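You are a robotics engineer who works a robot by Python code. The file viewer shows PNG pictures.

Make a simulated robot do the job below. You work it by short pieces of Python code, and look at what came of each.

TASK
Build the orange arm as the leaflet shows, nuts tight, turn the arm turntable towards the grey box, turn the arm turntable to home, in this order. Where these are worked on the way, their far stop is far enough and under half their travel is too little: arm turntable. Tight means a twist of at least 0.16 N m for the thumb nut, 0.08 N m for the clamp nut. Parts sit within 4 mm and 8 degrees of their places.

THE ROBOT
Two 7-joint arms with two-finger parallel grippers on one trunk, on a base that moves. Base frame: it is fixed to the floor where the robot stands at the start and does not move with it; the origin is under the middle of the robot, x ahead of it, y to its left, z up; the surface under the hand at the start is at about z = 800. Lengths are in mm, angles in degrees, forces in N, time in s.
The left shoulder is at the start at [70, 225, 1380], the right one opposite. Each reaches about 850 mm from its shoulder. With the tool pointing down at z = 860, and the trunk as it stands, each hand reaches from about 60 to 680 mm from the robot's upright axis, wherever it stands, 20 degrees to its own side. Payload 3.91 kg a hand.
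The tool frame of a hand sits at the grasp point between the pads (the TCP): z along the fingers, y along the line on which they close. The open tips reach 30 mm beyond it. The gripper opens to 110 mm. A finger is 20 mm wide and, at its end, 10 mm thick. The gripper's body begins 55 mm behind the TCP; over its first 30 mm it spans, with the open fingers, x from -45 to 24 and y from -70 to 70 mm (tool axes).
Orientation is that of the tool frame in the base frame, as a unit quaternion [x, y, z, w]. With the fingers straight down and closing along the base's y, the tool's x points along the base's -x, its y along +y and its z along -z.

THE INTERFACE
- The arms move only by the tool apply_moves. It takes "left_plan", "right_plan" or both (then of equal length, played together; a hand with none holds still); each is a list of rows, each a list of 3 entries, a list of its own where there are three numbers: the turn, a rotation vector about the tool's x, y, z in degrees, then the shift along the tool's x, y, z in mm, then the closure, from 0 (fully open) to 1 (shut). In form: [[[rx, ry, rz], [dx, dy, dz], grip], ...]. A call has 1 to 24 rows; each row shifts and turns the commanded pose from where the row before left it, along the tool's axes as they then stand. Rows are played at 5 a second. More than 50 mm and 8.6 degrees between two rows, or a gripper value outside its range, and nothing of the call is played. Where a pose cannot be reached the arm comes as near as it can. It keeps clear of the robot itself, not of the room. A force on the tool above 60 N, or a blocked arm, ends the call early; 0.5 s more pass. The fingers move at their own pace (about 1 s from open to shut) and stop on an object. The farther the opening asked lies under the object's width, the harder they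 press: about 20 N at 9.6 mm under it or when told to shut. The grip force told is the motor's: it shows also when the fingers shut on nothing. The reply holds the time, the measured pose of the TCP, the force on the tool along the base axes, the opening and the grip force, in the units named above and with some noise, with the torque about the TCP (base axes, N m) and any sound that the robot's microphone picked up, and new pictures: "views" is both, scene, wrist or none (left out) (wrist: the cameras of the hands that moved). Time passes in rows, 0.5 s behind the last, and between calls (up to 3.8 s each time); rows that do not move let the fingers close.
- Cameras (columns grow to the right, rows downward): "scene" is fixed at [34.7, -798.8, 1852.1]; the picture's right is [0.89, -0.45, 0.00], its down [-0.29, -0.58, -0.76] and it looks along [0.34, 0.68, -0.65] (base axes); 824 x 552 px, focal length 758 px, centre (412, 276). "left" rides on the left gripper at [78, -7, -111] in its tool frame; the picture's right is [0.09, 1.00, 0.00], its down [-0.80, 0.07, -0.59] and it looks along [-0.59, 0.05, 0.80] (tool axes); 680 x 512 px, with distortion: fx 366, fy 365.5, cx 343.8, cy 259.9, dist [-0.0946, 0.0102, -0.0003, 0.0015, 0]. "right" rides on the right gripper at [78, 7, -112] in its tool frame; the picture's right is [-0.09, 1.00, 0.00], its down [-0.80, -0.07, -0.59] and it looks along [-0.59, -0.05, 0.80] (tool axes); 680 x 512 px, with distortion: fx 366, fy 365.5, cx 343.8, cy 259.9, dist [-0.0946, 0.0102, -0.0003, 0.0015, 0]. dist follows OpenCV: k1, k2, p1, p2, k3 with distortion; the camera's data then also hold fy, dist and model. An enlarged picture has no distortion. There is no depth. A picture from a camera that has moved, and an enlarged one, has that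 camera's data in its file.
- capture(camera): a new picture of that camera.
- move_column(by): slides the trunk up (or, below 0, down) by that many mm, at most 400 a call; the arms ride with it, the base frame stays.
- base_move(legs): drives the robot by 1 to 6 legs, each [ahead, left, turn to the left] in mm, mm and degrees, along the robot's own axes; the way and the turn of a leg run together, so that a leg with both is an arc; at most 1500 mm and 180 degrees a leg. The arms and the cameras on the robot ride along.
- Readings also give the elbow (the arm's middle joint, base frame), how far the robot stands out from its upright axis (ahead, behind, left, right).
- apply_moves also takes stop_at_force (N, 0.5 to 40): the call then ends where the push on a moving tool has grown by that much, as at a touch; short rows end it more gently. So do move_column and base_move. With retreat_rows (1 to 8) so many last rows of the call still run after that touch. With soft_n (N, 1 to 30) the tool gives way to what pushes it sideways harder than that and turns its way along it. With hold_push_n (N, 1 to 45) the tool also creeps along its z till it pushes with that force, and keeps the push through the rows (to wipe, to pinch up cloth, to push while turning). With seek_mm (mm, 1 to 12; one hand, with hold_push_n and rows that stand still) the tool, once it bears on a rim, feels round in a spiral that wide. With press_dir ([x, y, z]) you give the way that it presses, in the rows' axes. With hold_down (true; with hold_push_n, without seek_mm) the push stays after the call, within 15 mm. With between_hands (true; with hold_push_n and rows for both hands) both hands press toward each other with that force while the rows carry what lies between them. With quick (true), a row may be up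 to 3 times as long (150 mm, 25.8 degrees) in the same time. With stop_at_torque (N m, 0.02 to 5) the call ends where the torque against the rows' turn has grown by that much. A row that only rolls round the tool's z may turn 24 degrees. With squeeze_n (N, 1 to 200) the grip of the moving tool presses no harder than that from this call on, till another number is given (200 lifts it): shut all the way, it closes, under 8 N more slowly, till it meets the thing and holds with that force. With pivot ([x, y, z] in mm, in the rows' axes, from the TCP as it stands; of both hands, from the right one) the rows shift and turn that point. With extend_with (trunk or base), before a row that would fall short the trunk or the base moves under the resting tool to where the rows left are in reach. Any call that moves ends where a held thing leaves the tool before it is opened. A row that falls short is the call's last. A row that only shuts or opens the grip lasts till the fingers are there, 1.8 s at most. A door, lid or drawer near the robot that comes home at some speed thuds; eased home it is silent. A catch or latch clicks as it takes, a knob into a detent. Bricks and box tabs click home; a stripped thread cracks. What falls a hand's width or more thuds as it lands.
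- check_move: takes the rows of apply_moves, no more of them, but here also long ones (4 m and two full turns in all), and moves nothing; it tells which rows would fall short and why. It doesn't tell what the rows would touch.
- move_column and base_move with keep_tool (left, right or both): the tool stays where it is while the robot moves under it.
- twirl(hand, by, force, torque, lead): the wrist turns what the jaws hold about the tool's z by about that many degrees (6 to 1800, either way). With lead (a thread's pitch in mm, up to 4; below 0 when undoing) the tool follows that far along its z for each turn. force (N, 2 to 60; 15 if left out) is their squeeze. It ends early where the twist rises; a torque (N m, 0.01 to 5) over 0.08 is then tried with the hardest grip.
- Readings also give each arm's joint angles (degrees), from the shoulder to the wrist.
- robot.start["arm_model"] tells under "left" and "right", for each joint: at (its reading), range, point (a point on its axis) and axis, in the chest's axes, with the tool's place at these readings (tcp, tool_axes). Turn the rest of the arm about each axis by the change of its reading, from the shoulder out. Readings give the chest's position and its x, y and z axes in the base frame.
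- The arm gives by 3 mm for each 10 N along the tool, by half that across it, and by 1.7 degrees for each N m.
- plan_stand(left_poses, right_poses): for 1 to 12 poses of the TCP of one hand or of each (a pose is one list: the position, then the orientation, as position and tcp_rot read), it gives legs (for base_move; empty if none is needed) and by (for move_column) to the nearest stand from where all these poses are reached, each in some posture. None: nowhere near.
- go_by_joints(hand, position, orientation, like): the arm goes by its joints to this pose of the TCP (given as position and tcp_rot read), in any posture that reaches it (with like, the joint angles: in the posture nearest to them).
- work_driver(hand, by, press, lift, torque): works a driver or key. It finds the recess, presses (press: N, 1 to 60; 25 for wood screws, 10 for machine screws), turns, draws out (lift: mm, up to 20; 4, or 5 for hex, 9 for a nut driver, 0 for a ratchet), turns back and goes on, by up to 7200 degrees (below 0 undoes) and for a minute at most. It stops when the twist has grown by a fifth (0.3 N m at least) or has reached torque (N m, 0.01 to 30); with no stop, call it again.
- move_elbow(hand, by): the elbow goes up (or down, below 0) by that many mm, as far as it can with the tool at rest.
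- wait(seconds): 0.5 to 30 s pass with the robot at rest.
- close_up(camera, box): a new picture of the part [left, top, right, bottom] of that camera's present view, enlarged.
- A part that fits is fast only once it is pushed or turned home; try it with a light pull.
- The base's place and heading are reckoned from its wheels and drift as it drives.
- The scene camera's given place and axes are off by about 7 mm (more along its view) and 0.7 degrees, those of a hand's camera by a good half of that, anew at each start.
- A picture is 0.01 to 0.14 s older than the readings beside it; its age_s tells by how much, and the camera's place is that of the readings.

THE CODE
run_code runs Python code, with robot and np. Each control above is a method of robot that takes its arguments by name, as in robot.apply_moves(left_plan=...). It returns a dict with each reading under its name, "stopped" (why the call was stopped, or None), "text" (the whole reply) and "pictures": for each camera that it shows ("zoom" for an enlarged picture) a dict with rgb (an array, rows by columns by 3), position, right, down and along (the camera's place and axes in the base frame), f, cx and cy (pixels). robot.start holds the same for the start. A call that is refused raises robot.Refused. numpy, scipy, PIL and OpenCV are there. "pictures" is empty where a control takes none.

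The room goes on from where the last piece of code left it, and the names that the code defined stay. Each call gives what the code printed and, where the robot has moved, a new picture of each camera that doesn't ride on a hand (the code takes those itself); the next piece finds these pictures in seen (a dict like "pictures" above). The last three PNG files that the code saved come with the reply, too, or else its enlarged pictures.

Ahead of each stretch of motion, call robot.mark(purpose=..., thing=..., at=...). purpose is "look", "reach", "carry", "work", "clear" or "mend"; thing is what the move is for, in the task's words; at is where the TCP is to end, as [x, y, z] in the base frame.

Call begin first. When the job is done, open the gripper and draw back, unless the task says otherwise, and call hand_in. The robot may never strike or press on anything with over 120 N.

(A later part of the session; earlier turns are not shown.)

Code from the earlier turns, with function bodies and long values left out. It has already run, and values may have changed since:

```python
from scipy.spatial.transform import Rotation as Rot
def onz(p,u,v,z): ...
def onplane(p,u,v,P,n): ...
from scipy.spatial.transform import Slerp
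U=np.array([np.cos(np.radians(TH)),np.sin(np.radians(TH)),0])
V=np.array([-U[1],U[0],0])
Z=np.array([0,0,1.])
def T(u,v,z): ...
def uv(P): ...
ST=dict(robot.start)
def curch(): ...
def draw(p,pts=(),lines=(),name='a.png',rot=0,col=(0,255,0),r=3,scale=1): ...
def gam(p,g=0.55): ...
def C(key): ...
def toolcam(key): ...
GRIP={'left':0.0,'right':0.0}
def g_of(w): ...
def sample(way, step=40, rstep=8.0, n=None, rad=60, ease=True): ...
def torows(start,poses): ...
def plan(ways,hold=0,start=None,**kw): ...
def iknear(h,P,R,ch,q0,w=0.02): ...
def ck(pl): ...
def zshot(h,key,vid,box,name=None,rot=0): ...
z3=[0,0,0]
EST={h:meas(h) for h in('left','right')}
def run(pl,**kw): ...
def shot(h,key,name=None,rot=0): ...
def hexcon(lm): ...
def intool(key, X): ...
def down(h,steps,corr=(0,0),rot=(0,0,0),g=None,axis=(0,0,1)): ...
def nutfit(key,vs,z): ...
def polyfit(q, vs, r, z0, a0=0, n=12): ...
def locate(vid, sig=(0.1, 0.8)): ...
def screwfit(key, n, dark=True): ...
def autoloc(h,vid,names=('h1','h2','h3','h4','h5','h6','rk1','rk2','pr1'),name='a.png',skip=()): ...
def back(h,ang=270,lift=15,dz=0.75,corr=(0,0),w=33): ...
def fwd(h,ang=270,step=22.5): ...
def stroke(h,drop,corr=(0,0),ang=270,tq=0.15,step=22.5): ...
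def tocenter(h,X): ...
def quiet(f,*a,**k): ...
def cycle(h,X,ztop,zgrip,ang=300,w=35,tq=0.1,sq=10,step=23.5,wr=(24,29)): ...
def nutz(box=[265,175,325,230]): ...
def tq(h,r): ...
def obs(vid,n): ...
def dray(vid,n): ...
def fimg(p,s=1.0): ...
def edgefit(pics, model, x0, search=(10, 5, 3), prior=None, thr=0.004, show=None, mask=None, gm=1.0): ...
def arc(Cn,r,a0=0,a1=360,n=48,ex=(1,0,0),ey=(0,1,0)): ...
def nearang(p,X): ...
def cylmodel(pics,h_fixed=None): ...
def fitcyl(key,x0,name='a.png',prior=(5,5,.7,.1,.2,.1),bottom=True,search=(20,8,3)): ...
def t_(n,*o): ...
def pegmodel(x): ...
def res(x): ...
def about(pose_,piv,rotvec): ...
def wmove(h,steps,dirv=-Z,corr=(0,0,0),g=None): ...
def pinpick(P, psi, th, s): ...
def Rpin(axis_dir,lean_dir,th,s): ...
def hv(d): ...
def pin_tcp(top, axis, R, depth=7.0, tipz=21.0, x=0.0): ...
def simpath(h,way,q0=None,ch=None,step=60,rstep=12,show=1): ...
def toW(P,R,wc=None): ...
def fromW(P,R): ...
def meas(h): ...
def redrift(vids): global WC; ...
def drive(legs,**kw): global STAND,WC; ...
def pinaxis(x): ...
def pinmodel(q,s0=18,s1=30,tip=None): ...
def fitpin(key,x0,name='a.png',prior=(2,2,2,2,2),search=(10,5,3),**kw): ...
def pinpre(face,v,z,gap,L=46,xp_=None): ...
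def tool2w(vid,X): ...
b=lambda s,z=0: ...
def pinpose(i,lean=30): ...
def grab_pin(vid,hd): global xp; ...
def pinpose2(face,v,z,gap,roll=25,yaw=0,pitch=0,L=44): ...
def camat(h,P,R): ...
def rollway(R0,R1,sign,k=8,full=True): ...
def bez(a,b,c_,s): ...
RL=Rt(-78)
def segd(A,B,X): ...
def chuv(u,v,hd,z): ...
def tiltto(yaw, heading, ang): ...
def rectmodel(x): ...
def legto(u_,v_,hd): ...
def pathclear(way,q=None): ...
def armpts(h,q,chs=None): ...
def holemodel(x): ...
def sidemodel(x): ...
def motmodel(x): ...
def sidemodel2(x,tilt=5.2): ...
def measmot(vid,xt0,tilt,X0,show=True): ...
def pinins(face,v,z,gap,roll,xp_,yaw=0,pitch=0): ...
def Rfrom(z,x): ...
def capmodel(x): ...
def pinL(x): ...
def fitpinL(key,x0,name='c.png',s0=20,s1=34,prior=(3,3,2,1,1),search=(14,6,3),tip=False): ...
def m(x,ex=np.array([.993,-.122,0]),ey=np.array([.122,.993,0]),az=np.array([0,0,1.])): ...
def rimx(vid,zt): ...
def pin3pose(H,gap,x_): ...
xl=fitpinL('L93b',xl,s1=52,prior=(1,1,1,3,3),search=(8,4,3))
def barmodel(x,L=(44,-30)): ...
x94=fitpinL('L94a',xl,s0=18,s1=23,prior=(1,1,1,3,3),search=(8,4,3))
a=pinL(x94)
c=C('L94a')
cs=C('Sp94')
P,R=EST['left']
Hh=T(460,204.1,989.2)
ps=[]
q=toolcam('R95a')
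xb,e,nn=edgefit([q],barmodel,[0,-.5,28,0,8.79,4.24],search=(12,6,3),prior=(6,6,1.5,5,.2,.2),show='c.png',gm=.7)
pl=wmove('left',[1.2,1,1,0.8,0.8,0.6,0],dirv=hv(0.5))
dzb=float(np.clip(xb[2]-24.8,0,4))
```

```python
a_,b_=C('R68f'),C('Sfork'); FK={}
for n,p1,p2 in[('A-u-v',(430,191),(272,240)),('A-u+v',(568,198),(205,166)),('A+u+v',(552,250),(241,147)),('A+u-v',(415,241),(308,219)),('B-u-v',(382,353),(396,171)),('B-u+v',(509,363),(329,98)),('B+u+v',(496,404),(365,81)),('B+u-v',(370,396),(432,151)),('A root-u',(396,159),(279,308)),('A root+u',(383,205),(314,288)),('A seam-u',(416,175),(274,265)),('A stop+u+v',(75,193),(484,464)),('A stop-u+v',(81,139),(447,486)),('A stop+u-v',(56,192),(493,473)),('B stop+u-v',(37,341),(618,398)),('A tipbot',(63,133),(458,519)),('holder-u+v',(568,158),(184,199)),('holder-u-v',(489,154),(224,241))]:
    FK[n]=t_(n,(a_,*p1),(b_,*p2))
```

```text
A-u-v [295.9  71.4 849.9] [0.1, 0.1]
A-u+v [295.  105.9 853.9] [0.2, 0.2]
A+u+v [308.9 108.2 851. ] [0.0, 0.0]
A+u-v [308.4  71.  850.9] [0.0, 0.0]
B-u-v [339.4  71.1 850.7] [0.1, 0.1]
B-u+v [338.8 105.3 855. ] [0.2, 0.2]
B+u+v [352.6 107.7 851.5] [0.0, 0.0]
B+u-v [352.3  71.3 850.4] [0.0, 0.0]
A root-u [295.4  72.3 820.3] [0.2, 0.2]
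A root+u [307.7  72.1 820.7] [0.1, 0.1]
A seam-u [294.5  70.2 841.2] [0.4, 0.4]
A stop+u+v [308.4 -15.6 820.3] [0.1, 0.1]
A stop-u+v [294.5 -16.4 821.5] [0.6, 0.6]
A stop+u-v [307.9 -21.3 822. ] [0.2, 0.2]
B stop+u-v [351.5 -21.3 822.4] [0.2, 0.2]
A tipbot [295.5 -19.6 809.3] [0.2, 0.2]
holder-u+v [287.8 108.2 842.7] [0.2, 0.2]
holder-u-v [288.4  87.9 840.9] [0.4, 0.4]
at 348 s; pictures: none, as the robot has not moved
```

```python
EST['left']=meas('left'); g=g_of(27)
robot.mark(purpose='clear',thing='pin 3 (left hand); right hand grips the clamp bar',at=(EST['left'][0]-35*U+20*V).round().tolist())
r=quiet(run,{'left_plan':[[z3,z3,g]],'right_plan':[[z3,z3,1.0]]}); print(r['left_width'],r['right_width'])
P,R=EST['left']; sl=Slerp([0,1],Rot.from_quat([R.as_quat(),RL.as_quat()]))
FB=T(345.7,90,872.3)
wl=[(P+R.apply([0,0,-42]),R,g),(T(335,190,985),sl(.45),g),(FB+40*Z,RL,g_of(30))]
pl=plan({'left':wl},rad=35,hold=1)
robot.mark(purpose='reach',thing='first fork',at=(FB+40*Z).round().tolist())
if ck(pl):
    r=run(pl); shot('left','L97','a.png'); zshot('left','L97a','L97',[280,90,410,310]); draw(gam(C('L97a'),.7),name='b.png'); zshot('scene','Sp97','S',[275,195,375,260],'c.png')
```

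```text
26.7 17.2
15 every row is in reach
t=352.1 stopped=None
 left: uv=[343.   88.4 911.3] F=[0.0, 0.5, -0.3] M=[0.0, 0.01, -0.04] w=32.7 gf=0.0 q=[-0.9, 4.0, -68.8, 90.2, -8.6, -86.1, -37.2] elbow=[  92.  349. 1149.] 
 chest [ 126.  110. 1447.] ["left joints allow a turn about the tool's z of: [250.0, -150.0]", 'stops so far: 1, the hardest at 83 N']
  est left [345.4  90.8 911.8] yaw -77.9 z [-0.001, 0.0, -1.0]
at 352 s; pictures: scene, a.png, b.png, c.png
```

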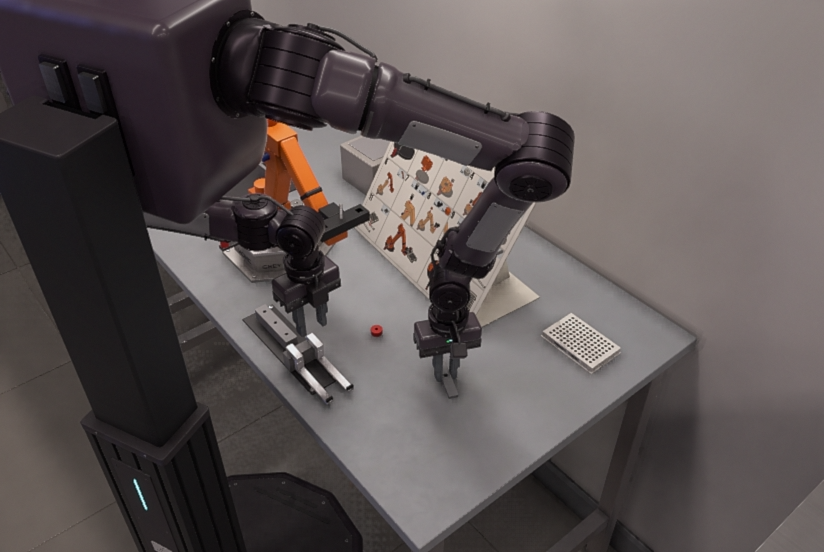

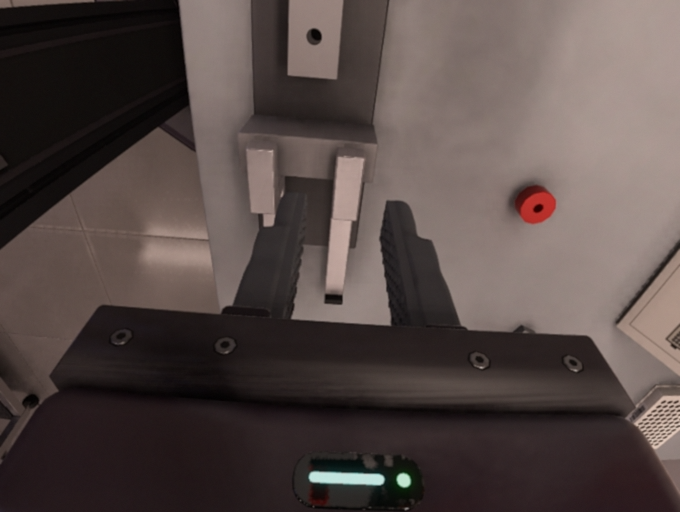

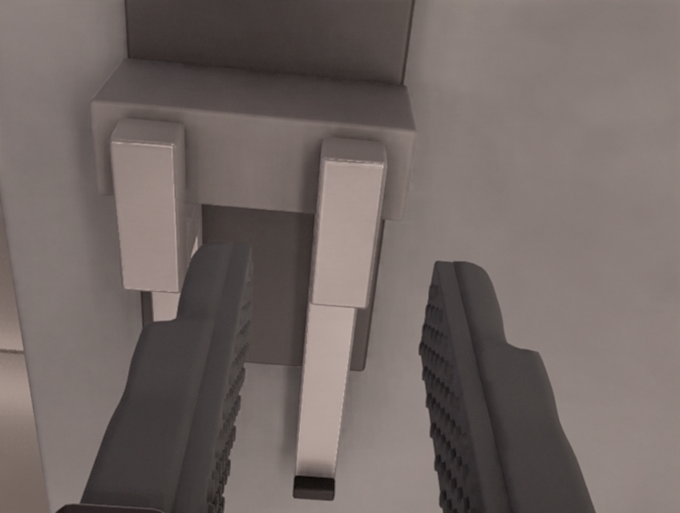

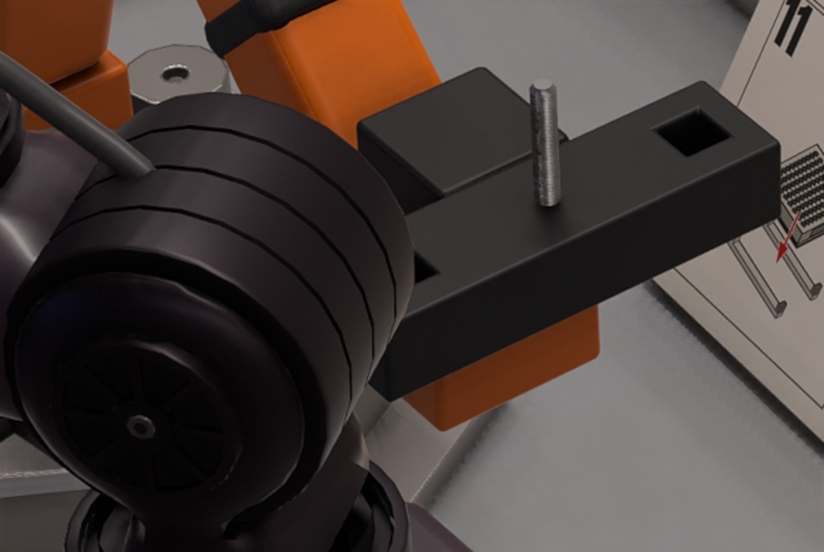

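```python
def forkmodel(x,tip=True):
    # block top centre x,y,z ; yaw ; pitch (nose down +)
    c=np.array(x[:3]); Rz=Rot.from_euler('y',x[4],degrees=True)*Rot.from_euler('z',x[3],degrees=True); f=lambda *p:c+Rz.apply(p)
    L=[np.linspace(f(16,s*6.85,.2),f(-16,s*6.85,.2),16) for s in(1,-1)]+[np.linspace(f(s*18.5,-5,0),f(s*18.5,5,0),10) for s in(1,-1)]
    if tip: L+=[np.linspace(f(-55,s*6.85,31.5),f(-100,s*6.85,32.5),16) for s in(1,-1)]+[np.linspace(f(-111,-5,28.3),f(-111,5,28.3),10)]
    return L
X0=intool('L97',T(345.7,89.7,851)); print(X0)
xf,e,nn=edgefit([toolcam('L97a')],forkmodel,np.r_[X0,0,0],search=(12,6,3),prior=(6,6,1,4,.5),show='a.png',gm=.7); print(xf,e,nn)
```

```text
[-1.14  0.36 60.75]
[-6.6   2.08 69.92  0.13  0.02] 0.37 99
at 352 s; pictures: a.png
```

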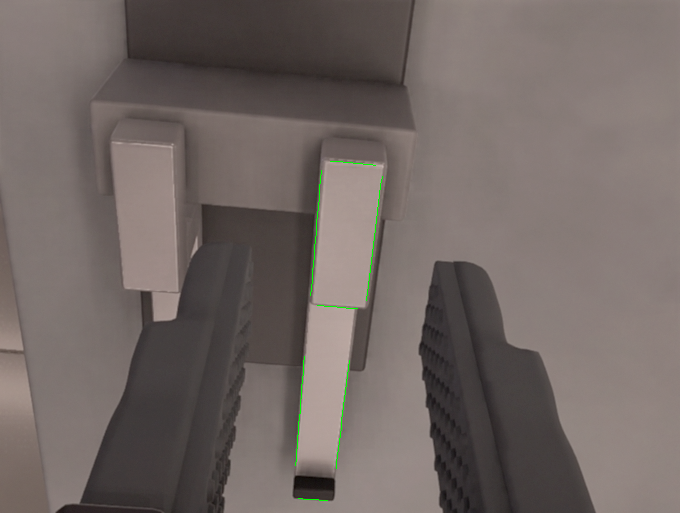

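```python
q=toolcam('L97a')
B_=np.array([onz(q,*p,60.75) for p in[(320,159),(386,163),(369,308),(310,303)]]); A_=np.array([onz(q,*p,60.75) for p in[(111,141),(175,145),(178,292),(122,289)]])
print(B_.round(1),B_.mean(0),A_.mean(0)); print([onz(q,*p,60.75+29).round(1) for p in[(293,497),(334,500)]])
c=C('L97a'); t_('B-u-v',(c,310,303),(C('Sfork'),396,171),(C('R68f'),382,353)); t_('B+u+v',(c,386,163),(C('Sfork'),365,81),(C('R68f'),496,404))
```

```text
[[ 15.6  -5.3  60.8]
 [ 16.    8.6  60.8]
 [-19.3   8.9  60.8]
 [-19.2  -5.   60.8]] [-1.73  1.8  60.75] [ -1.77 -42.25  60.75]
[array([-109. ,   -5.1,   89.8]), array([-109.1,    8.3,   89.8])]
B-u-v [339.8  71.3 850.2] [0.6, 0.4, 0.2]
B+u+v [353.  107.4 851.7] [0.9, 0.4, 0.5]
at 352 s; pictures: none, as the robot has not moved
```

```python
robot.mark(purpose='reach',thing='first fork',at=(EST['left'][0]-39*Z).round().tolist())
r=run(down('left',[6,12,12,6,3,0],corr=(-1.0,1.8),g=g_of(28)))
def forkmodel(x,tip=True):
    c=np.array(x[:3]); Rz=Rot.from_euler('y',x[4],degrees=True)*Rot.from_euler('z',x[3],degrees=True); f=lambda *p:c+Rz.apply(p)
    L=[np.linspace(f(15,s*7,.4),f(-15,s*7,.4),16) for s in(1,-1)]+[np.linspace(f(s*17.6,-5,0),f(s*17.6,5,0),10) for s in(1,-1)]
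    if tip: L+=[np.linspace(f(-55,s*6.9,32),f(-95,s*6.9,33),16) for s in(1,-1)]
    return L
shot('left','L98'); zshot('left','L98a','L98',[280,150,410,325])
xf,e,nn=edgefit([toolcam('L98a')],forkmodel,[-0.7,0,21.7,0,0],search=(12,6,3),prior=(6,6,.3,4,.1),show='a.png',gm=.7); print(xf,e,nn)
```

```text
t=353.4 stopped=None
 left: uv=[346.3  86.5 872.5] F=[0.1, -0.3, -0.5] M=[0.02, -0.02, -0.01] w=27.8 gf=0.0 q=[0.7, 2.2, -69.7, 81.7, -8.1, -79.9, -36.9] elbow=[ 104.  342. 1149.] 
 chest [ 127.  109. 1447.] ["left joints allow a turn about the tool's z of: [240.0, -110.0]", 'stops so far: 1, the hardest at 83 N']
  est left [347.6  89.7 872.9] yaw -77.9 z [-0.002, 0.0, -1.0]
[ 0.79 -1.64 21.7  -0.27  0.  ] 0.6 80
at 353 s; pictures: scene, a.png
```

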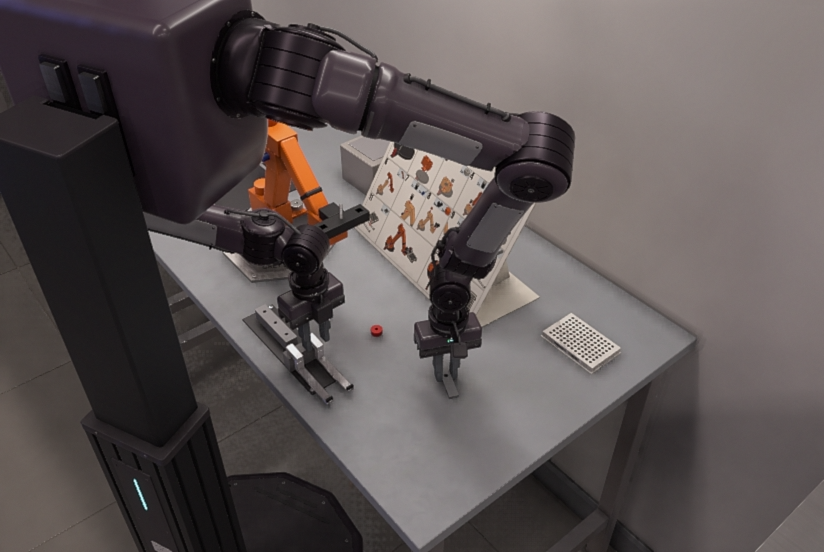

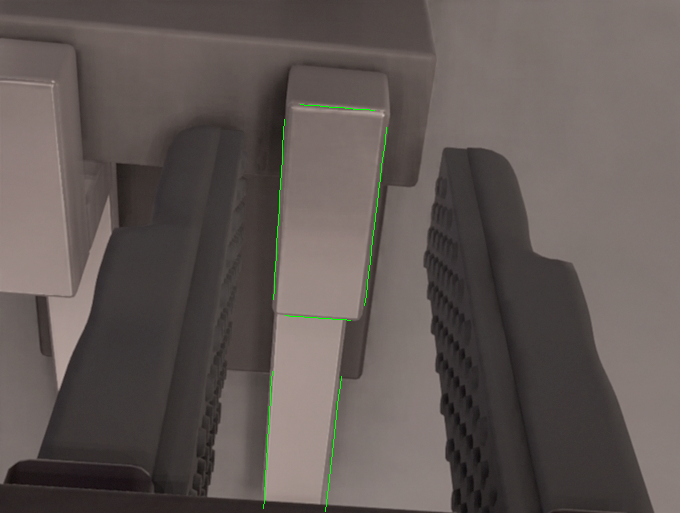

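```python
r=run({'left_plan':[[[0,0,-0.2],[0,-1.6,0.6],g_of(28)],[z3,z3,g_of(28)],[z3,z3,1.0]]})
shot('left','L99'); zshot('left','L99a','L99',[280,150,410,325])
xf,e,nn=edgefit([toolcam('L99a')],forkmodel,[0.7,0,21.2,0,0],search=(8,4,3),prior=(6,6,.3,4,.1),gm=.7); print(xf,e,nn)
if 12<r['left_width']<15.5:
    robot.mark(purpose='carry',thing='first fork',at=T(512,157,1085).round().tolist())
    r=run(wmove('left',[2,4,5,5,5,5,5],dirv=Z),stop_at_force=8)
    shot('left','L100'); zshot('left','L100a','L100',[280,110,410,325]); draw(gam(C('L100a'),.7),name='a.png'); zshot('scene','Sf100','S',[285,305,365,395],'b.png')
```

```text
t=354.6 stopped=None
 left: uv=[345.4  86.7 871.4] F=[-1.4, 0.7, -0.8] M=[-0.01, 0.03, 0.01] w=13.0 gf=20.1 q=[0.6, 2.6, -69.7, 81.9, -8.1, -79.4, -36.8] elbow=[ 101.  344. 1150.] 
 chest [ 126.  109. 1447.] ["left joints allow a turn about the tool's z of: [240.0, -110.0]", 'stops so far: 1, the hardest at 83 N']
  est left [346.4  89.5 872. ] yaw -77.8 z [-0.001, -0.001, -1.0]
[-0.03  0.26 21.19 -0.55 -0.  ] 0.41 79
t=356.4 stopped=None
 left: uv=[345.7  87.2 903.5] F=[-0.3, -0.2, -0.1] M=[-0.01, -0.02, -0.01] w=12.9 gf=19.9 q=[-0.6, 3.5, -68.8, 88.4, -8.9, -84.7, -36.8] elbow=[  94.  351. 1150.] 
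 chest [ 127.  109. 1447.] ["left joints allow a turn about the tool's z of: [240.0, -140.0]", 'stops so far: 1, the hardest at 83 N']
  est left [346.9  89.5 903.3] yaw -77.8 z [-0.001, -0.001, -1.0]
at 356 s; pictures: scene, a.png, b.png
```

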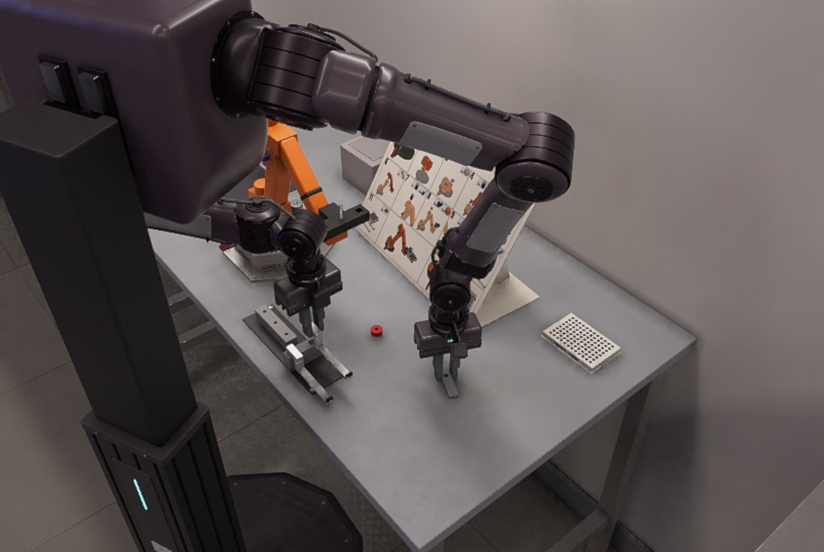

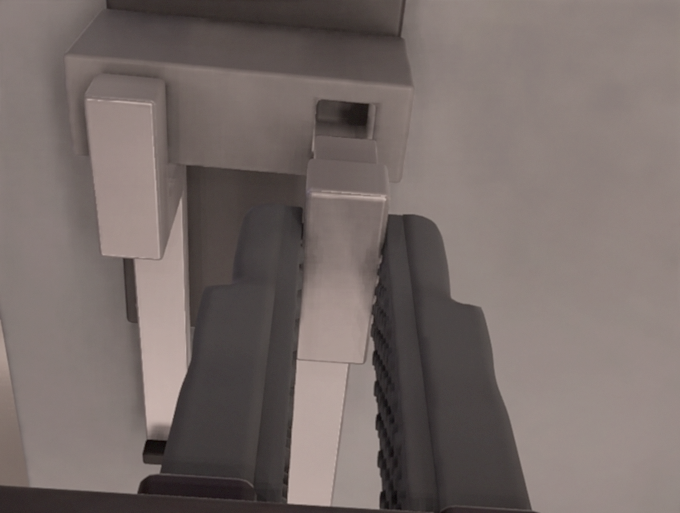

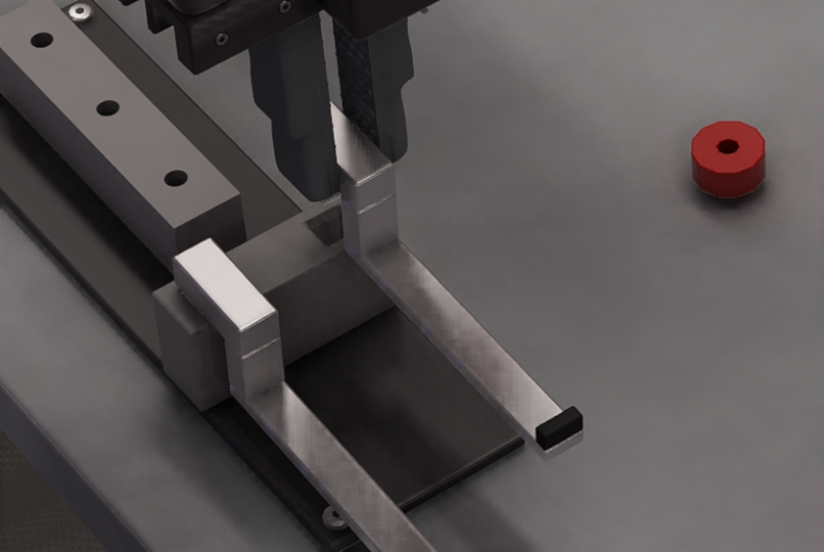

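```python
q=toolcam('L100a'); c=C('L100a')
hr=[onz(c,*p,841) for p in[(316,99),(378,103)]]; print('holder hole rear',[uv(h_).round(1).tolist() for h_ in hr],[intool('L100',h_).round(1).tolist() for h_ in hr])
for x_ in(14,15,16): print('peg rear',x_,[onplane(q,*p,[x_,0,0],[1,0,0]).round(1).tolist() for p in[(315,137),(377,140)]])
xf,e,nn=edgefit([q],forkmodel,xf,search=(8,4,3),prior=(6,6,.3,4,.1),gm=.7); print(xf,e,nn)
cs=C('Sp97'); FH=np.mean([onz(cs,*p,1024.5) for p in[(654,130),(700,107),(734,136),(686,157)]],0); print('far hole',uv(FH).round(1),'stud foot',uv(onz(cs,549,200,1024.5)).round(1))
tgt=FH*[1,1,0]-9.5*V+1085*Z
way=[(T(352,92,950),RL,1.0),(T(430,115,1085),RL,1.0),(T(500,128,1092),RL,1.0),(tgt,RL,1.0)]
pl=plan({'left':way},rad=35,hold=1); ck(pl)
q_=ST['left_joint angles']
ARM=np.array([T(u_,v_,z_) for u_ in(448,494) for v_,z_ in[(421,1125),(395,1146),(332,1122),(300,1090),(260,1050)]])
for p_,R_,_ in sample([(EST['left'][0],RL,1)]+way,rad=35)[::2]:
    e,q_,_=iknear('left',*fromW(p_,R_),curch(),q_); el=armpts('left',q_); print(uv(p_).round(),q_.round(),uv(el[3]).round(),uv(el[4]).round(),round(segd(el[3],el[4],ARM)))
```

```text
holder hole rear [[340.6, 107.5, 841.0], [353.3, 107.8, 841.0]] [[18.0, -6.2, 62.3], [18.3, 6.5, 62.3]]
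peg rear 14 [[14.0, -5.9, 52.2], [14.0, 6.5, 53.4]]
peg rear 15 [[15.0, -5.9, 49.7], [15.0, 6.3, 50.9]]
peg rear 16 [[16.0, -5.9, 47.3], [16.0, 6.1, 48.4]]
[-0.01  0.44 21.2  -0.43 -0.01] 0.5 70
far hole [ 514.   167.8 1024.5] stud foot [ 474.1  167.5 1024.5]
10 every row is in reach
[349.  91. 924.] [ -1.   4. -67.  92. -10. -88. -38.] [  95.  342. 1148.] [ 304.  150. 1117.] 193
[378. 100. 994.] [ -2.   0. -62. 100. -11. -99. -43.] [ 100.  325. 1148.] [ 328.  154. 1173.] 202
[ 416.  111. 1061.] [   0.   -6.  -56.  104.  -10. -109.  -49.] [ 126.  299. 1152.] [ 363.  158. 1226.] 211
[ 478.  125. 1090.] [   7.  -14.  -50.   97.   -9. -112.  -56.] [ 175.  281. 1164.] [ 421.  164. 1251.] 196
[ 514.  158. 1085.] [  11.  -15.  -44.   92.   -7. -110.  -62.] [ 195.  287. 1170.] [ 452.  192. 1249.] 169
at 356 s; pictures: scene
```

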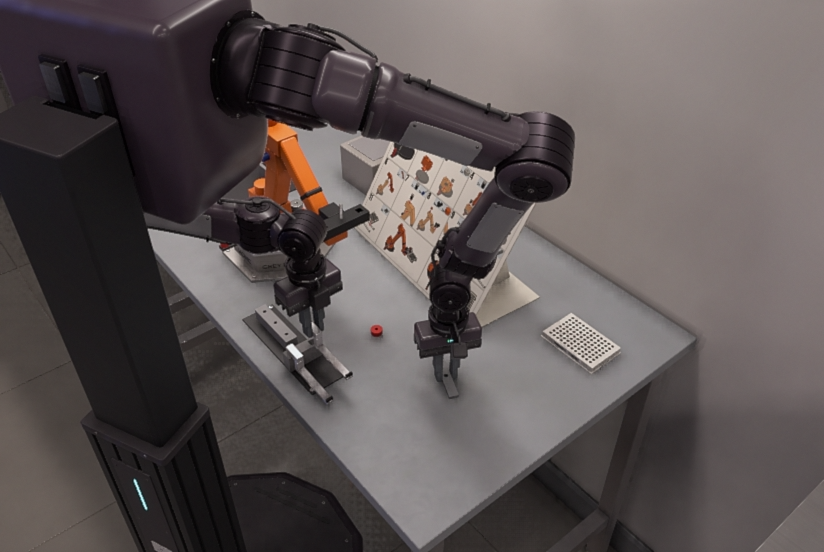

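```python
PEGF=np.array([11.4,0.3,49.0])
RF=Rot.from_rotvec(U*1.5,degrees=True)*RL
tgt=FH+9*Z-RF.apply(PEGF)
way=[(T(352,92,950),RL,1.0),(T(430,112,1085),RL,1.0),(T(503,125,1090),RF,1.0),(tgt,RF,1.0)]
pl=plan({'left':way},rad=30,step=32,hold=1)
if ck(pl):
    r=run(pl); shot('left','L101','b.png'); zshot('left','L101a','L101',[300,115,395,225]); draw(gam(C('L101a'),.6),name='a.png'); zshot('scene','Sf101','S',[325,175,395,245],'c.png')
```

```text
12 every row is in reach
t=362.1 stopped=None
 left: uv=[ 512.8  150.7 1083.7] F=[-0.6, 0.5, 0.0] M=[0.05, -0.02, 0.01] w=12.9 gf=19.9 q=[91.5, -12.7, -110.6, 82.2, -70.8, 3.6, 70.7] elbow=[ 391.  387. 1446.] 
 chest [ 127.  109. 1447.] ["left joints allow a turn about the tool's z of: [110.0, -110.0]", 'stops so far: 1, the hardest at 83 N']
  est left [ 513.8  154.6 1083. ] yaw -78.1 z [-0.006, 0.026, -1.0]
at 362 s; pictures: scene, b.png, a.png, c.png
```

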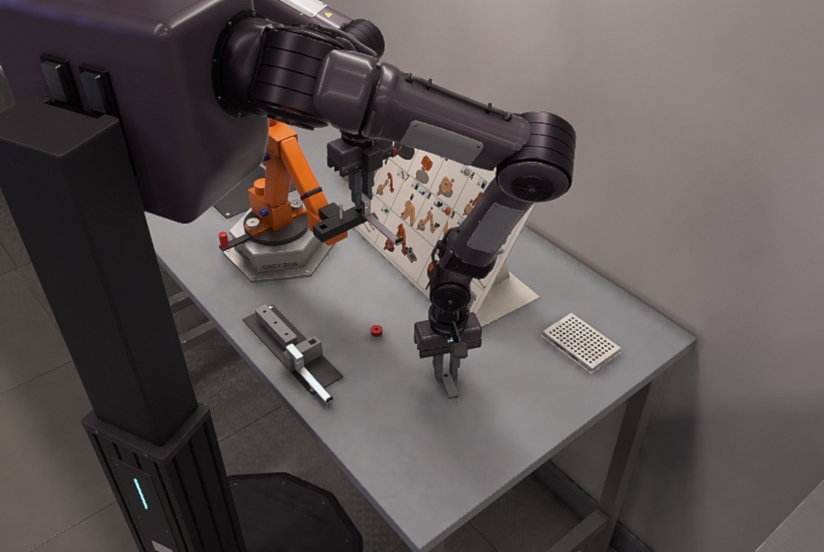

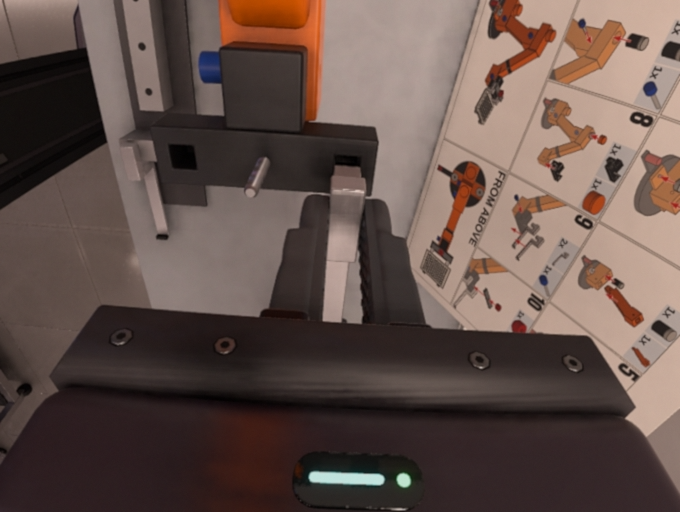

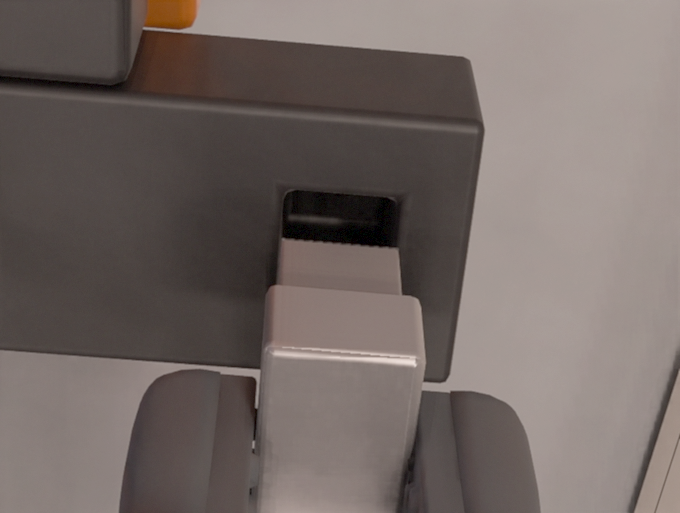

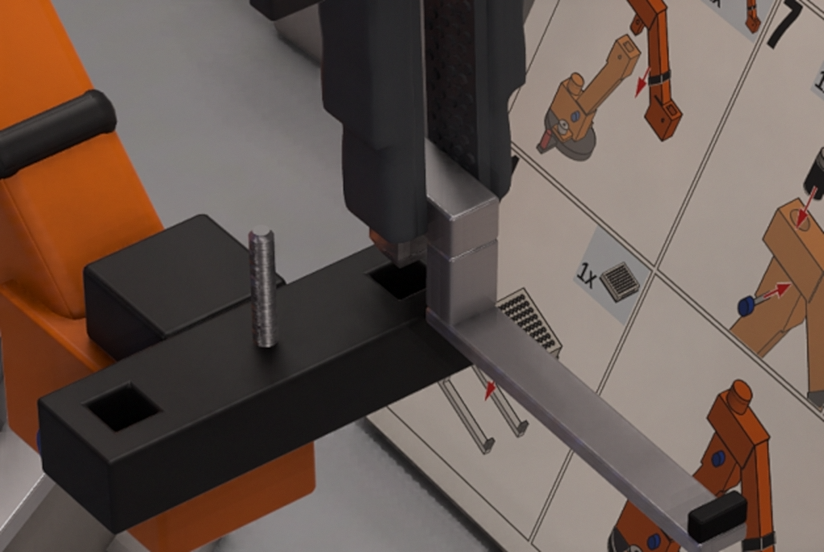

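```python
zshot('left','L101w','L101',[135,100,400,235]); qw=toolcam('L101w'); q=toolcam('L101a')
def xbar(x,side=1):
    # x: centre of the hole worked on (tool), yaw, pitch, lean
    c=np.array(x[:3]); Rz=Rot.from_rotvec([x[5],x[4],0],degrees=True)*Rot.from_euler('z',x[3],degrees=True); f=lambda a,b,z=0:c+Rz.apply([a,b*side,z])
    ln=lambda a,b,n=10:np.linspace(a,b,n)
    L=[ln(f(6.4,-4.5,.4),f(6.4,4.5,.4)),ln(f(6.4,-84.5,.4),f(6.4,-75.5,.4)),ln(f(-6.4,-84.5,.4),f(-6.4,-75.5,.4)),ln(f(4.5,-86.4,.4),f(-4.5,-86.4,.4)),ln(f(4.5,-73.6,.4),f(-4.5,-73.6,.4)),
       ln(f(12,13.9,.4),f(-12,13.9,.4),14),ln(f(-14.5,-90,.4),f(-14.5,-55,.4),16),ln(f(-14.5,-35,.4),f(-14.5,-12,.4),12)]
    return L
X0=intool('L101',FH); print(X0)
xx,e,nn=edgefit([qw],xbar,np.r_[X0,0,-1,0],search=(8,4,3),prior=(6,6,4,3,.7,.7),show='a.png',gm=.55,thr=.002); print(xx,e,nn,uv(tool2w('L101',xx[:3])))
print('rear edge',[onz(q,*p,xx[2]+.4).round(1).tolist() for p in[(281,189),(402,197)]],'peg',[onplane(q,*p,[17.3,0,0],[1,0,0]).round(1).tolist() for p in[(281,238),(398,248)]])
cs=C('Sf101'); print('scene hole',[uv(onz(cs,*p,1024.5)).round(1).tolist() for p in[(365,276),(401,302)]],'peg tip',uv(onplane(cs,403,266,tool2w('L101',[11.4-3.8,0,49]),V)).round(1),uv(tool2w('L101',[11.4-3.8,0.3-3.8,49])).round(1))
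```

```text
[11.65  0.27 58.87]
[10.86  0.08 57.99 -0.44  1.19  0.03] 0.14 98 [ 513.81  167.02 1025.36]
rear edge [[17.1, -6.2, 58.4], [17.4, 6.4, 58.4]] peg [[17.3, -5.9, 44.9], [17.3, 5.6, 44.9]]
scene hole [[506.8, 174.1, 1024.5], [507.2, 160.3, 1024.5]] peg tip [ 510.5  163.5 1031.5] [ 510.2  163.5 1034.3]
at 362 s; pictures: a.png
```

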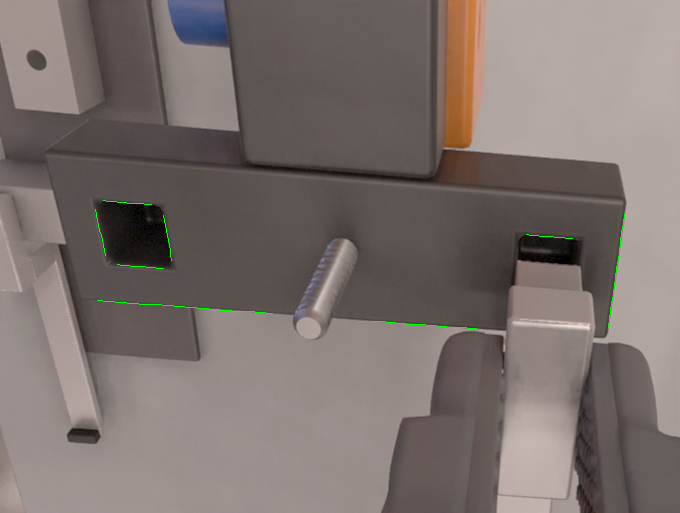

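```python
dn=Rot.from_euler('y',1.1,degrees=True).apply([0,0,1])
r=run(down('left',[1.5,2.5,2,1.5,1.5,2,2,3,3,3,2,1.5,1,1,0.8,0.8],corr=(0,0.25),axis=dn),stop_at_force=4)
shot('left','L102'); zshot('left','L102a','L102',[280,130,410,270]); draw(gam(C('L102a'),.6),name='a.png'); zshot('scene','Sf102','S',[325,180,410,265],'c.png')
```

```text
t=365.4 stopped=None
 left: uv=[ 512.   152.4 1054. ] F=[0.3, -0.9, 1.9] M=[0.01, 0.01, 0.04] w=12.9 gf=20.1 q=[88.4, -13.5, -113.3, 79.7, -68.5, 1.7, 69.3] elbow=[ 390.  382. 1434.] 
 chest [ 127.  109. 1447.] ["left joints allow a turn about the tool's z of: [90.0, -110.0]", 'stops so far: 1, the hardest at 83 N']
  est left [ 513.8  156.  1054.2] yaw -78.1 z [-0.006, 0.026, -1.0]
at 365 s; pictures: scene, a.png, c.png
```

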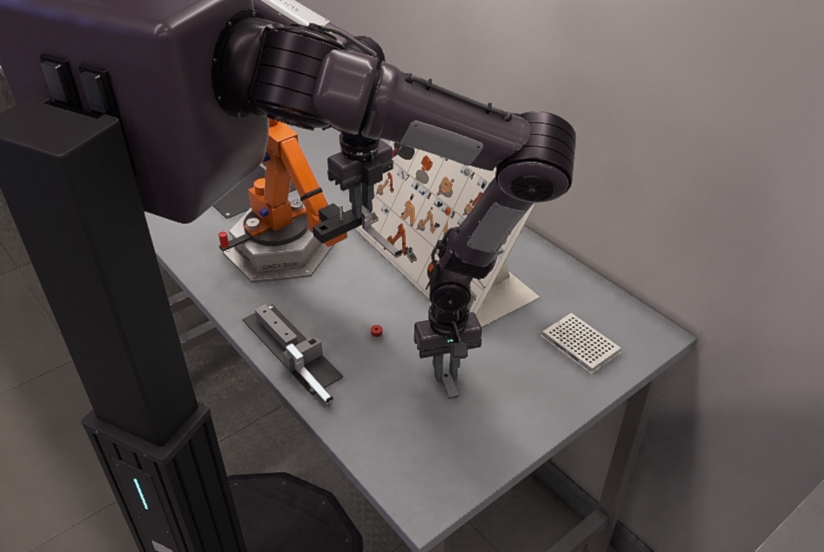

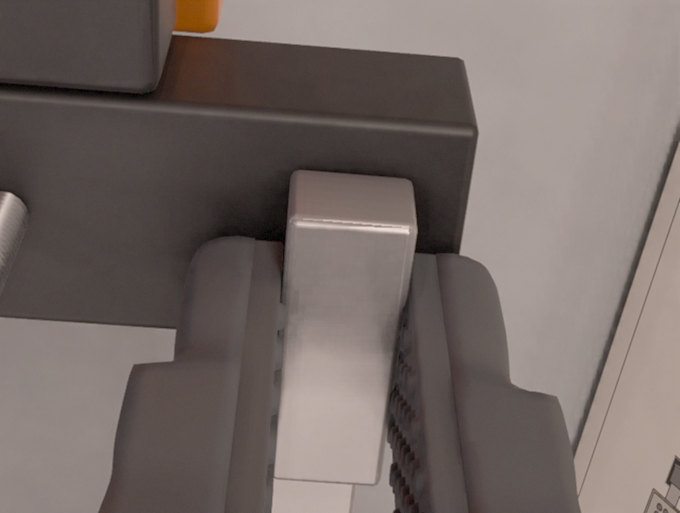

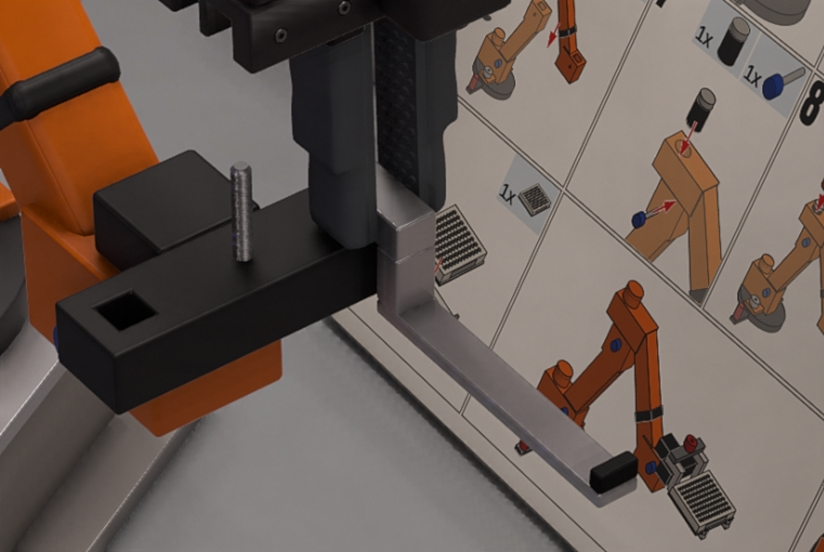

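```python
EST['left']=meas('left'); g=g_of(28); P,R=EST['left']
FA=T(301.9,89.5,872.0)
way=[(P+46*Z,R,g),(T(400,122,1095),RL,g),(FA+T(8,2,95),RL,g),(FA+22*Z,RL,g)]
GRIP['left']=g
pl=plan({'left':way},rad=35,hold=1); pl['left_plan']=[[z3,z3,g]]*3+pl['left_plan']
if ck(pl):
    robot.mark(purpose='reach',thing='second fork',at=(FA+22*Z).round().tolist())
    r=run(pl); shot('left','L103'); zshot('left','L103a','L103',[280,130,410,325]); zshot('scene','Sf103','S',[310,190,420,275],'c.png')
    X0=intool('L103',T(301.9,89.3,851)); print(X0)
    xf,e,nn=edgefit([toolcam('L103a')],forkmodel,np.r_[X0,0,0],search=(14,6,3),prior=(6,6,.3,4,.1),show='a.png',gm=.7); print(xf,e,nn)
```

```text
15 every row is in reach
t=369.5 stopped=None
 left: uv=[301.8  87.6 893.1] F=[-0.1, 0.0, 0.6] M=[0.0, 0.0, 0.03] w=28.2 gf=0.1 q=[49.7, -11.0, -119.7, 84.0, -64.9, -37.2, 72.5] elbow=[ 318.  364. 1252.] 
 chest [ 126.  108. 1448.] ["left joints allow a turn about the tool's z of: [40.0, -280.0]", 'stops so far: 1, the hardest at 83 N']
  est left [302.9  89.5 893.7] yaw -78.0 z [-0.0, -0.001, -1.0]
[-0.17 -1.   42.72]
[ 0.05 -0.78 42.72 -0.12  0.  ] 0.26 75
at 369 s; pictures: scene, c.png, a.png
```

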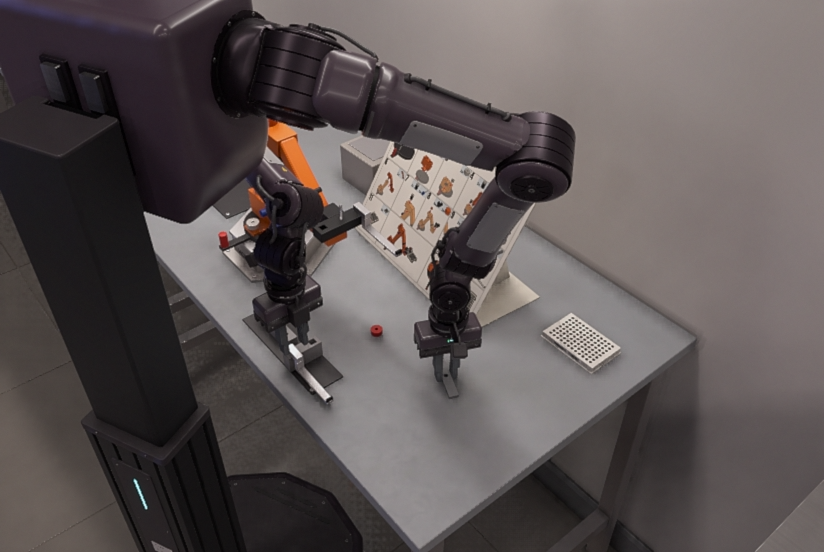

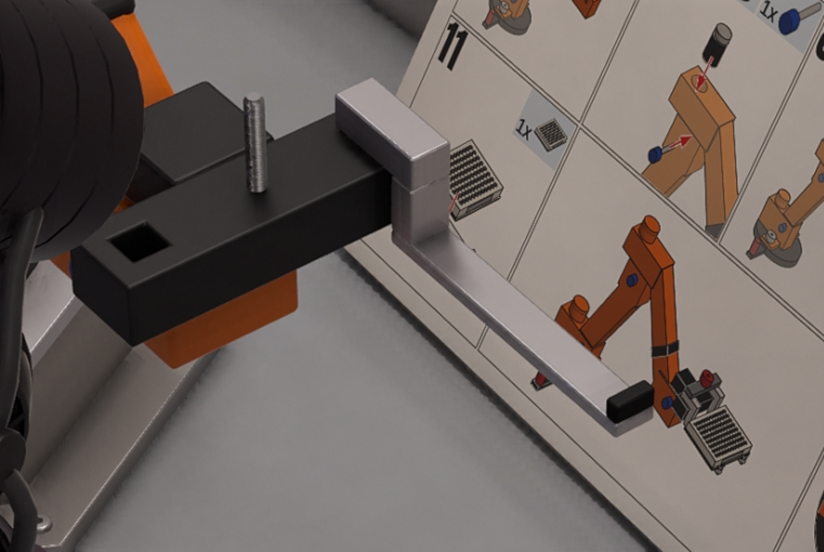

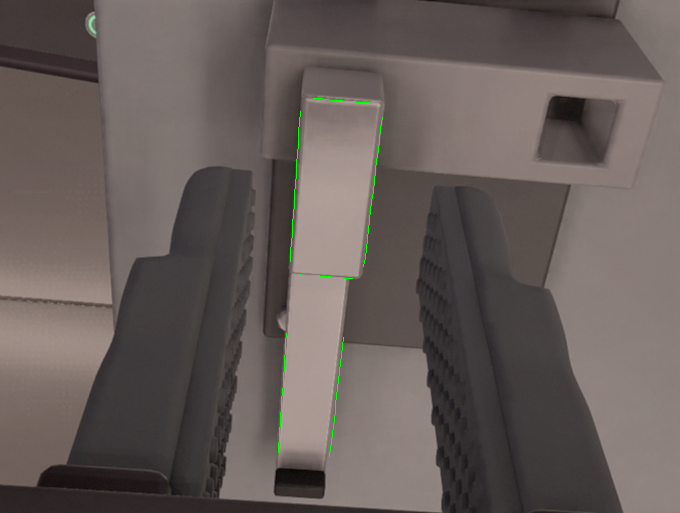

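```python
pl=down('left',[5,8,6,2.4,0],corr=(0,-0.9),g=g_of(28)); pl['left_plan'].append([z3,z3,1.0])
r=run(pl)
if 12<r['left_width']<15.5:
    robot.mark(purpose='carry',thing='second fork',at=T(434,156,1083).round().tolist())
    r=run(wmove('left',[2,4,5,5,5,5,5],dirv=Z),stop_at_force=8)
    shot('left','L104'); zshot('left','L104a','L104',[280,110,410,325])
    xf,e,nn=edgefit([toolcam('L104a')],forkmodel,[0,0.3,21.2,-.3,0],search=(8,4,3),prior=(6,6,.3,4,.1),show='a.png',gm=.7); print(xf,e,nn)
cs=C('Sf103'); NH=np.mean([onz(cs,*p,1025) for p in[(107,238),(144,221),(174,244),(134,263)]],0); print('near hole',uv(NH).round(1))
```

```text
t=371.2 stopped=None
 left: uv=[300.9  85.5 873.1] F=[2.7, -0.6, 0.0] M=[-0.01, -0.1, -0.02] w=13.3 gf=19.6 q=[45.7, -9.5, -119.0, 80.4, -61.9, -39.8, 66.6] elbow=[ 305.  368. 1235.] 
 chest [ 126.  108. 1446.] ["left joints allow a turn about the tool's z of: [40.0, -280.0]", 'stops so far: 1, the hardest at 83 N']
  est left [302.3  89.3 872.6] yaw -78.0 z [0.001, -0.002, -1.0]
t=373.1 stopped=None
 left: uv=[299.1  87.3 901.8] F=[0.0, 0.3, 0.0] M=[0.02, -0.01, 0.0] w=13.3 gf=19.8 q=[47.3, -8.7, -115.7, 85.6, -68.4, -40.6, 71.6] elbow=[ 307.  374. 1239.] 
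 chest [ 126.  110. 1447.] ["left joints allow a turn about the tool's z of: [60.0, -290.0]", 'stops so far: 1, the hardest at 83 N']
  est left [301.8  89.4 902.6] yaw -77.9 z [-0.0, -0.002, -1.0]
[-1.56  0.59 24.55 -0.18 -0.  ] 0.52 84
near hole [ 432.3  166.  1025. ]
at 373 s; pictures: scene, a.png
```

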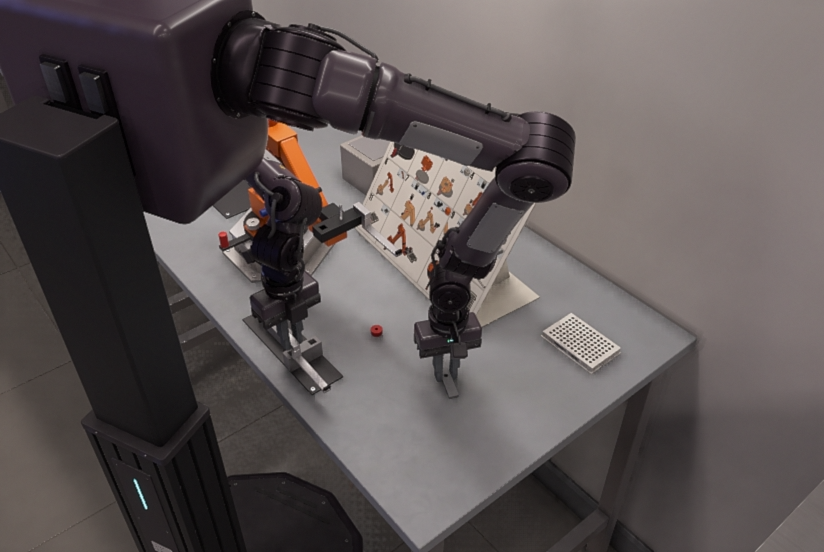

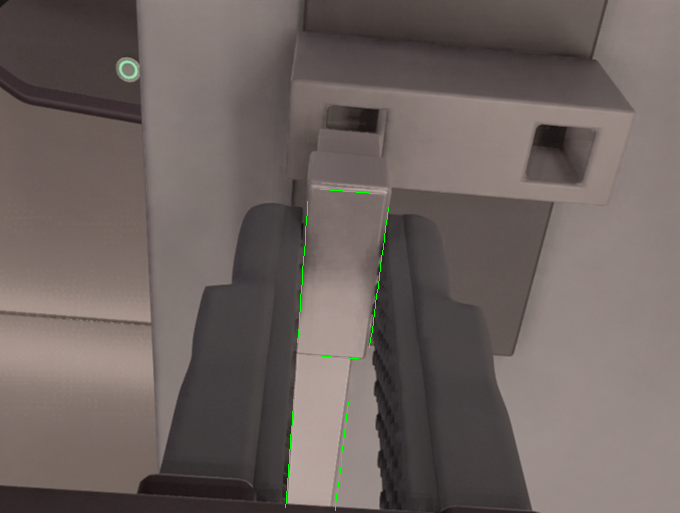

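```python
tgt=T(433,166.5,1024.5)+8*Z-RF.apply([11.6,0.4,52.5])
way=[(T(312,92,955),RL,1.0),(T(385,125,1085),RF,1.0),(tgt+T(-12,-8,5),RF,1.0),(tgt,RF,1.0)]
pl=plan({'left':way},rad=25,step=32,hold=1)
if ck(pl):
    r=run(pl); shot('left','L105'); zshot('left','L105a','L105',[300,115,395,225]); draw(gam(C('L105a'),.6),name='b.png'); zshot('scene','Sf105','S',[305,185,375,255],'c.png')
    zshot('left','L105w','L105',[300,115,565,250]); qw=toolcam('L105w')
    def xbar2(x):
        c=np.array(x[:3]); Rz=Rot.from_rotvec([x[5],x[4],0],degrees=True)*Rot.from_euler('z',x[3],degrees=True); f=lambda a,b,z=0:c+Rz.apply([a,b,z]); ln=lambda a,b,n=10:np.linspace(a,b,n)
        return [ln(f(6.4,-4.5,.4),f(6.4,4.5,.4)),ln(f(12,-13.9,.4),f(-12,-13.9,.4),14),ln(f(12,93.9,.4),f(-10,93.9,.4),14),ln(f(-14.5,18,.4),f(-14.5,35,.4),12),ln(f(-14.5,55,.4),f(-14.5,70,.4),12),ln(f(14.5,-11,0),f(14.5,18,0),14)]
    X0=intool('L105',T(433,166.5,1024.5)); print(X0)
    xx,e,nn=edgefit([qw],xbar2,np.r_[X0,-.3,1.2,0],search=(8,4,3),prior=(6,6,4,3,.7,.7),show='a.png',gm=.55,thr=.002); print(xx,e,nn,uv(tool2w('L105',xx[:3])))
```

```text
11 every row is in reach
t=375.7 stopped=None
 left: uv=[ 430.9  150.6 1084.5] F=[-0.1, -0.1, -0.2] M=[0.04, 0.0, 0.04] w=13.3 gf=19.8 q=[92.7, -8.5, -110.5, 101.6, -70.4, -2.0, 84.8] elbow=[ 384.  407. 1453.] 
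 chest [ 127.  109. 1447.] ["left joints allow a turn about the tool's z of: [140.0, -90.0]", 'stops so far: 1, the hardest at 83 N']
  est left [ 432.4  153.5 1084.6] yaw -78.0 z [-0.003, 0.026, -1.0]
[11.48  0.43 60.43]
[11.05  1.04 60.6  -0.43  1.11  0.02] 0.19 82 [ 433.6   166.08 1024.32]
at 376 s; pictures: scene, b.png, c.png, a.png
```

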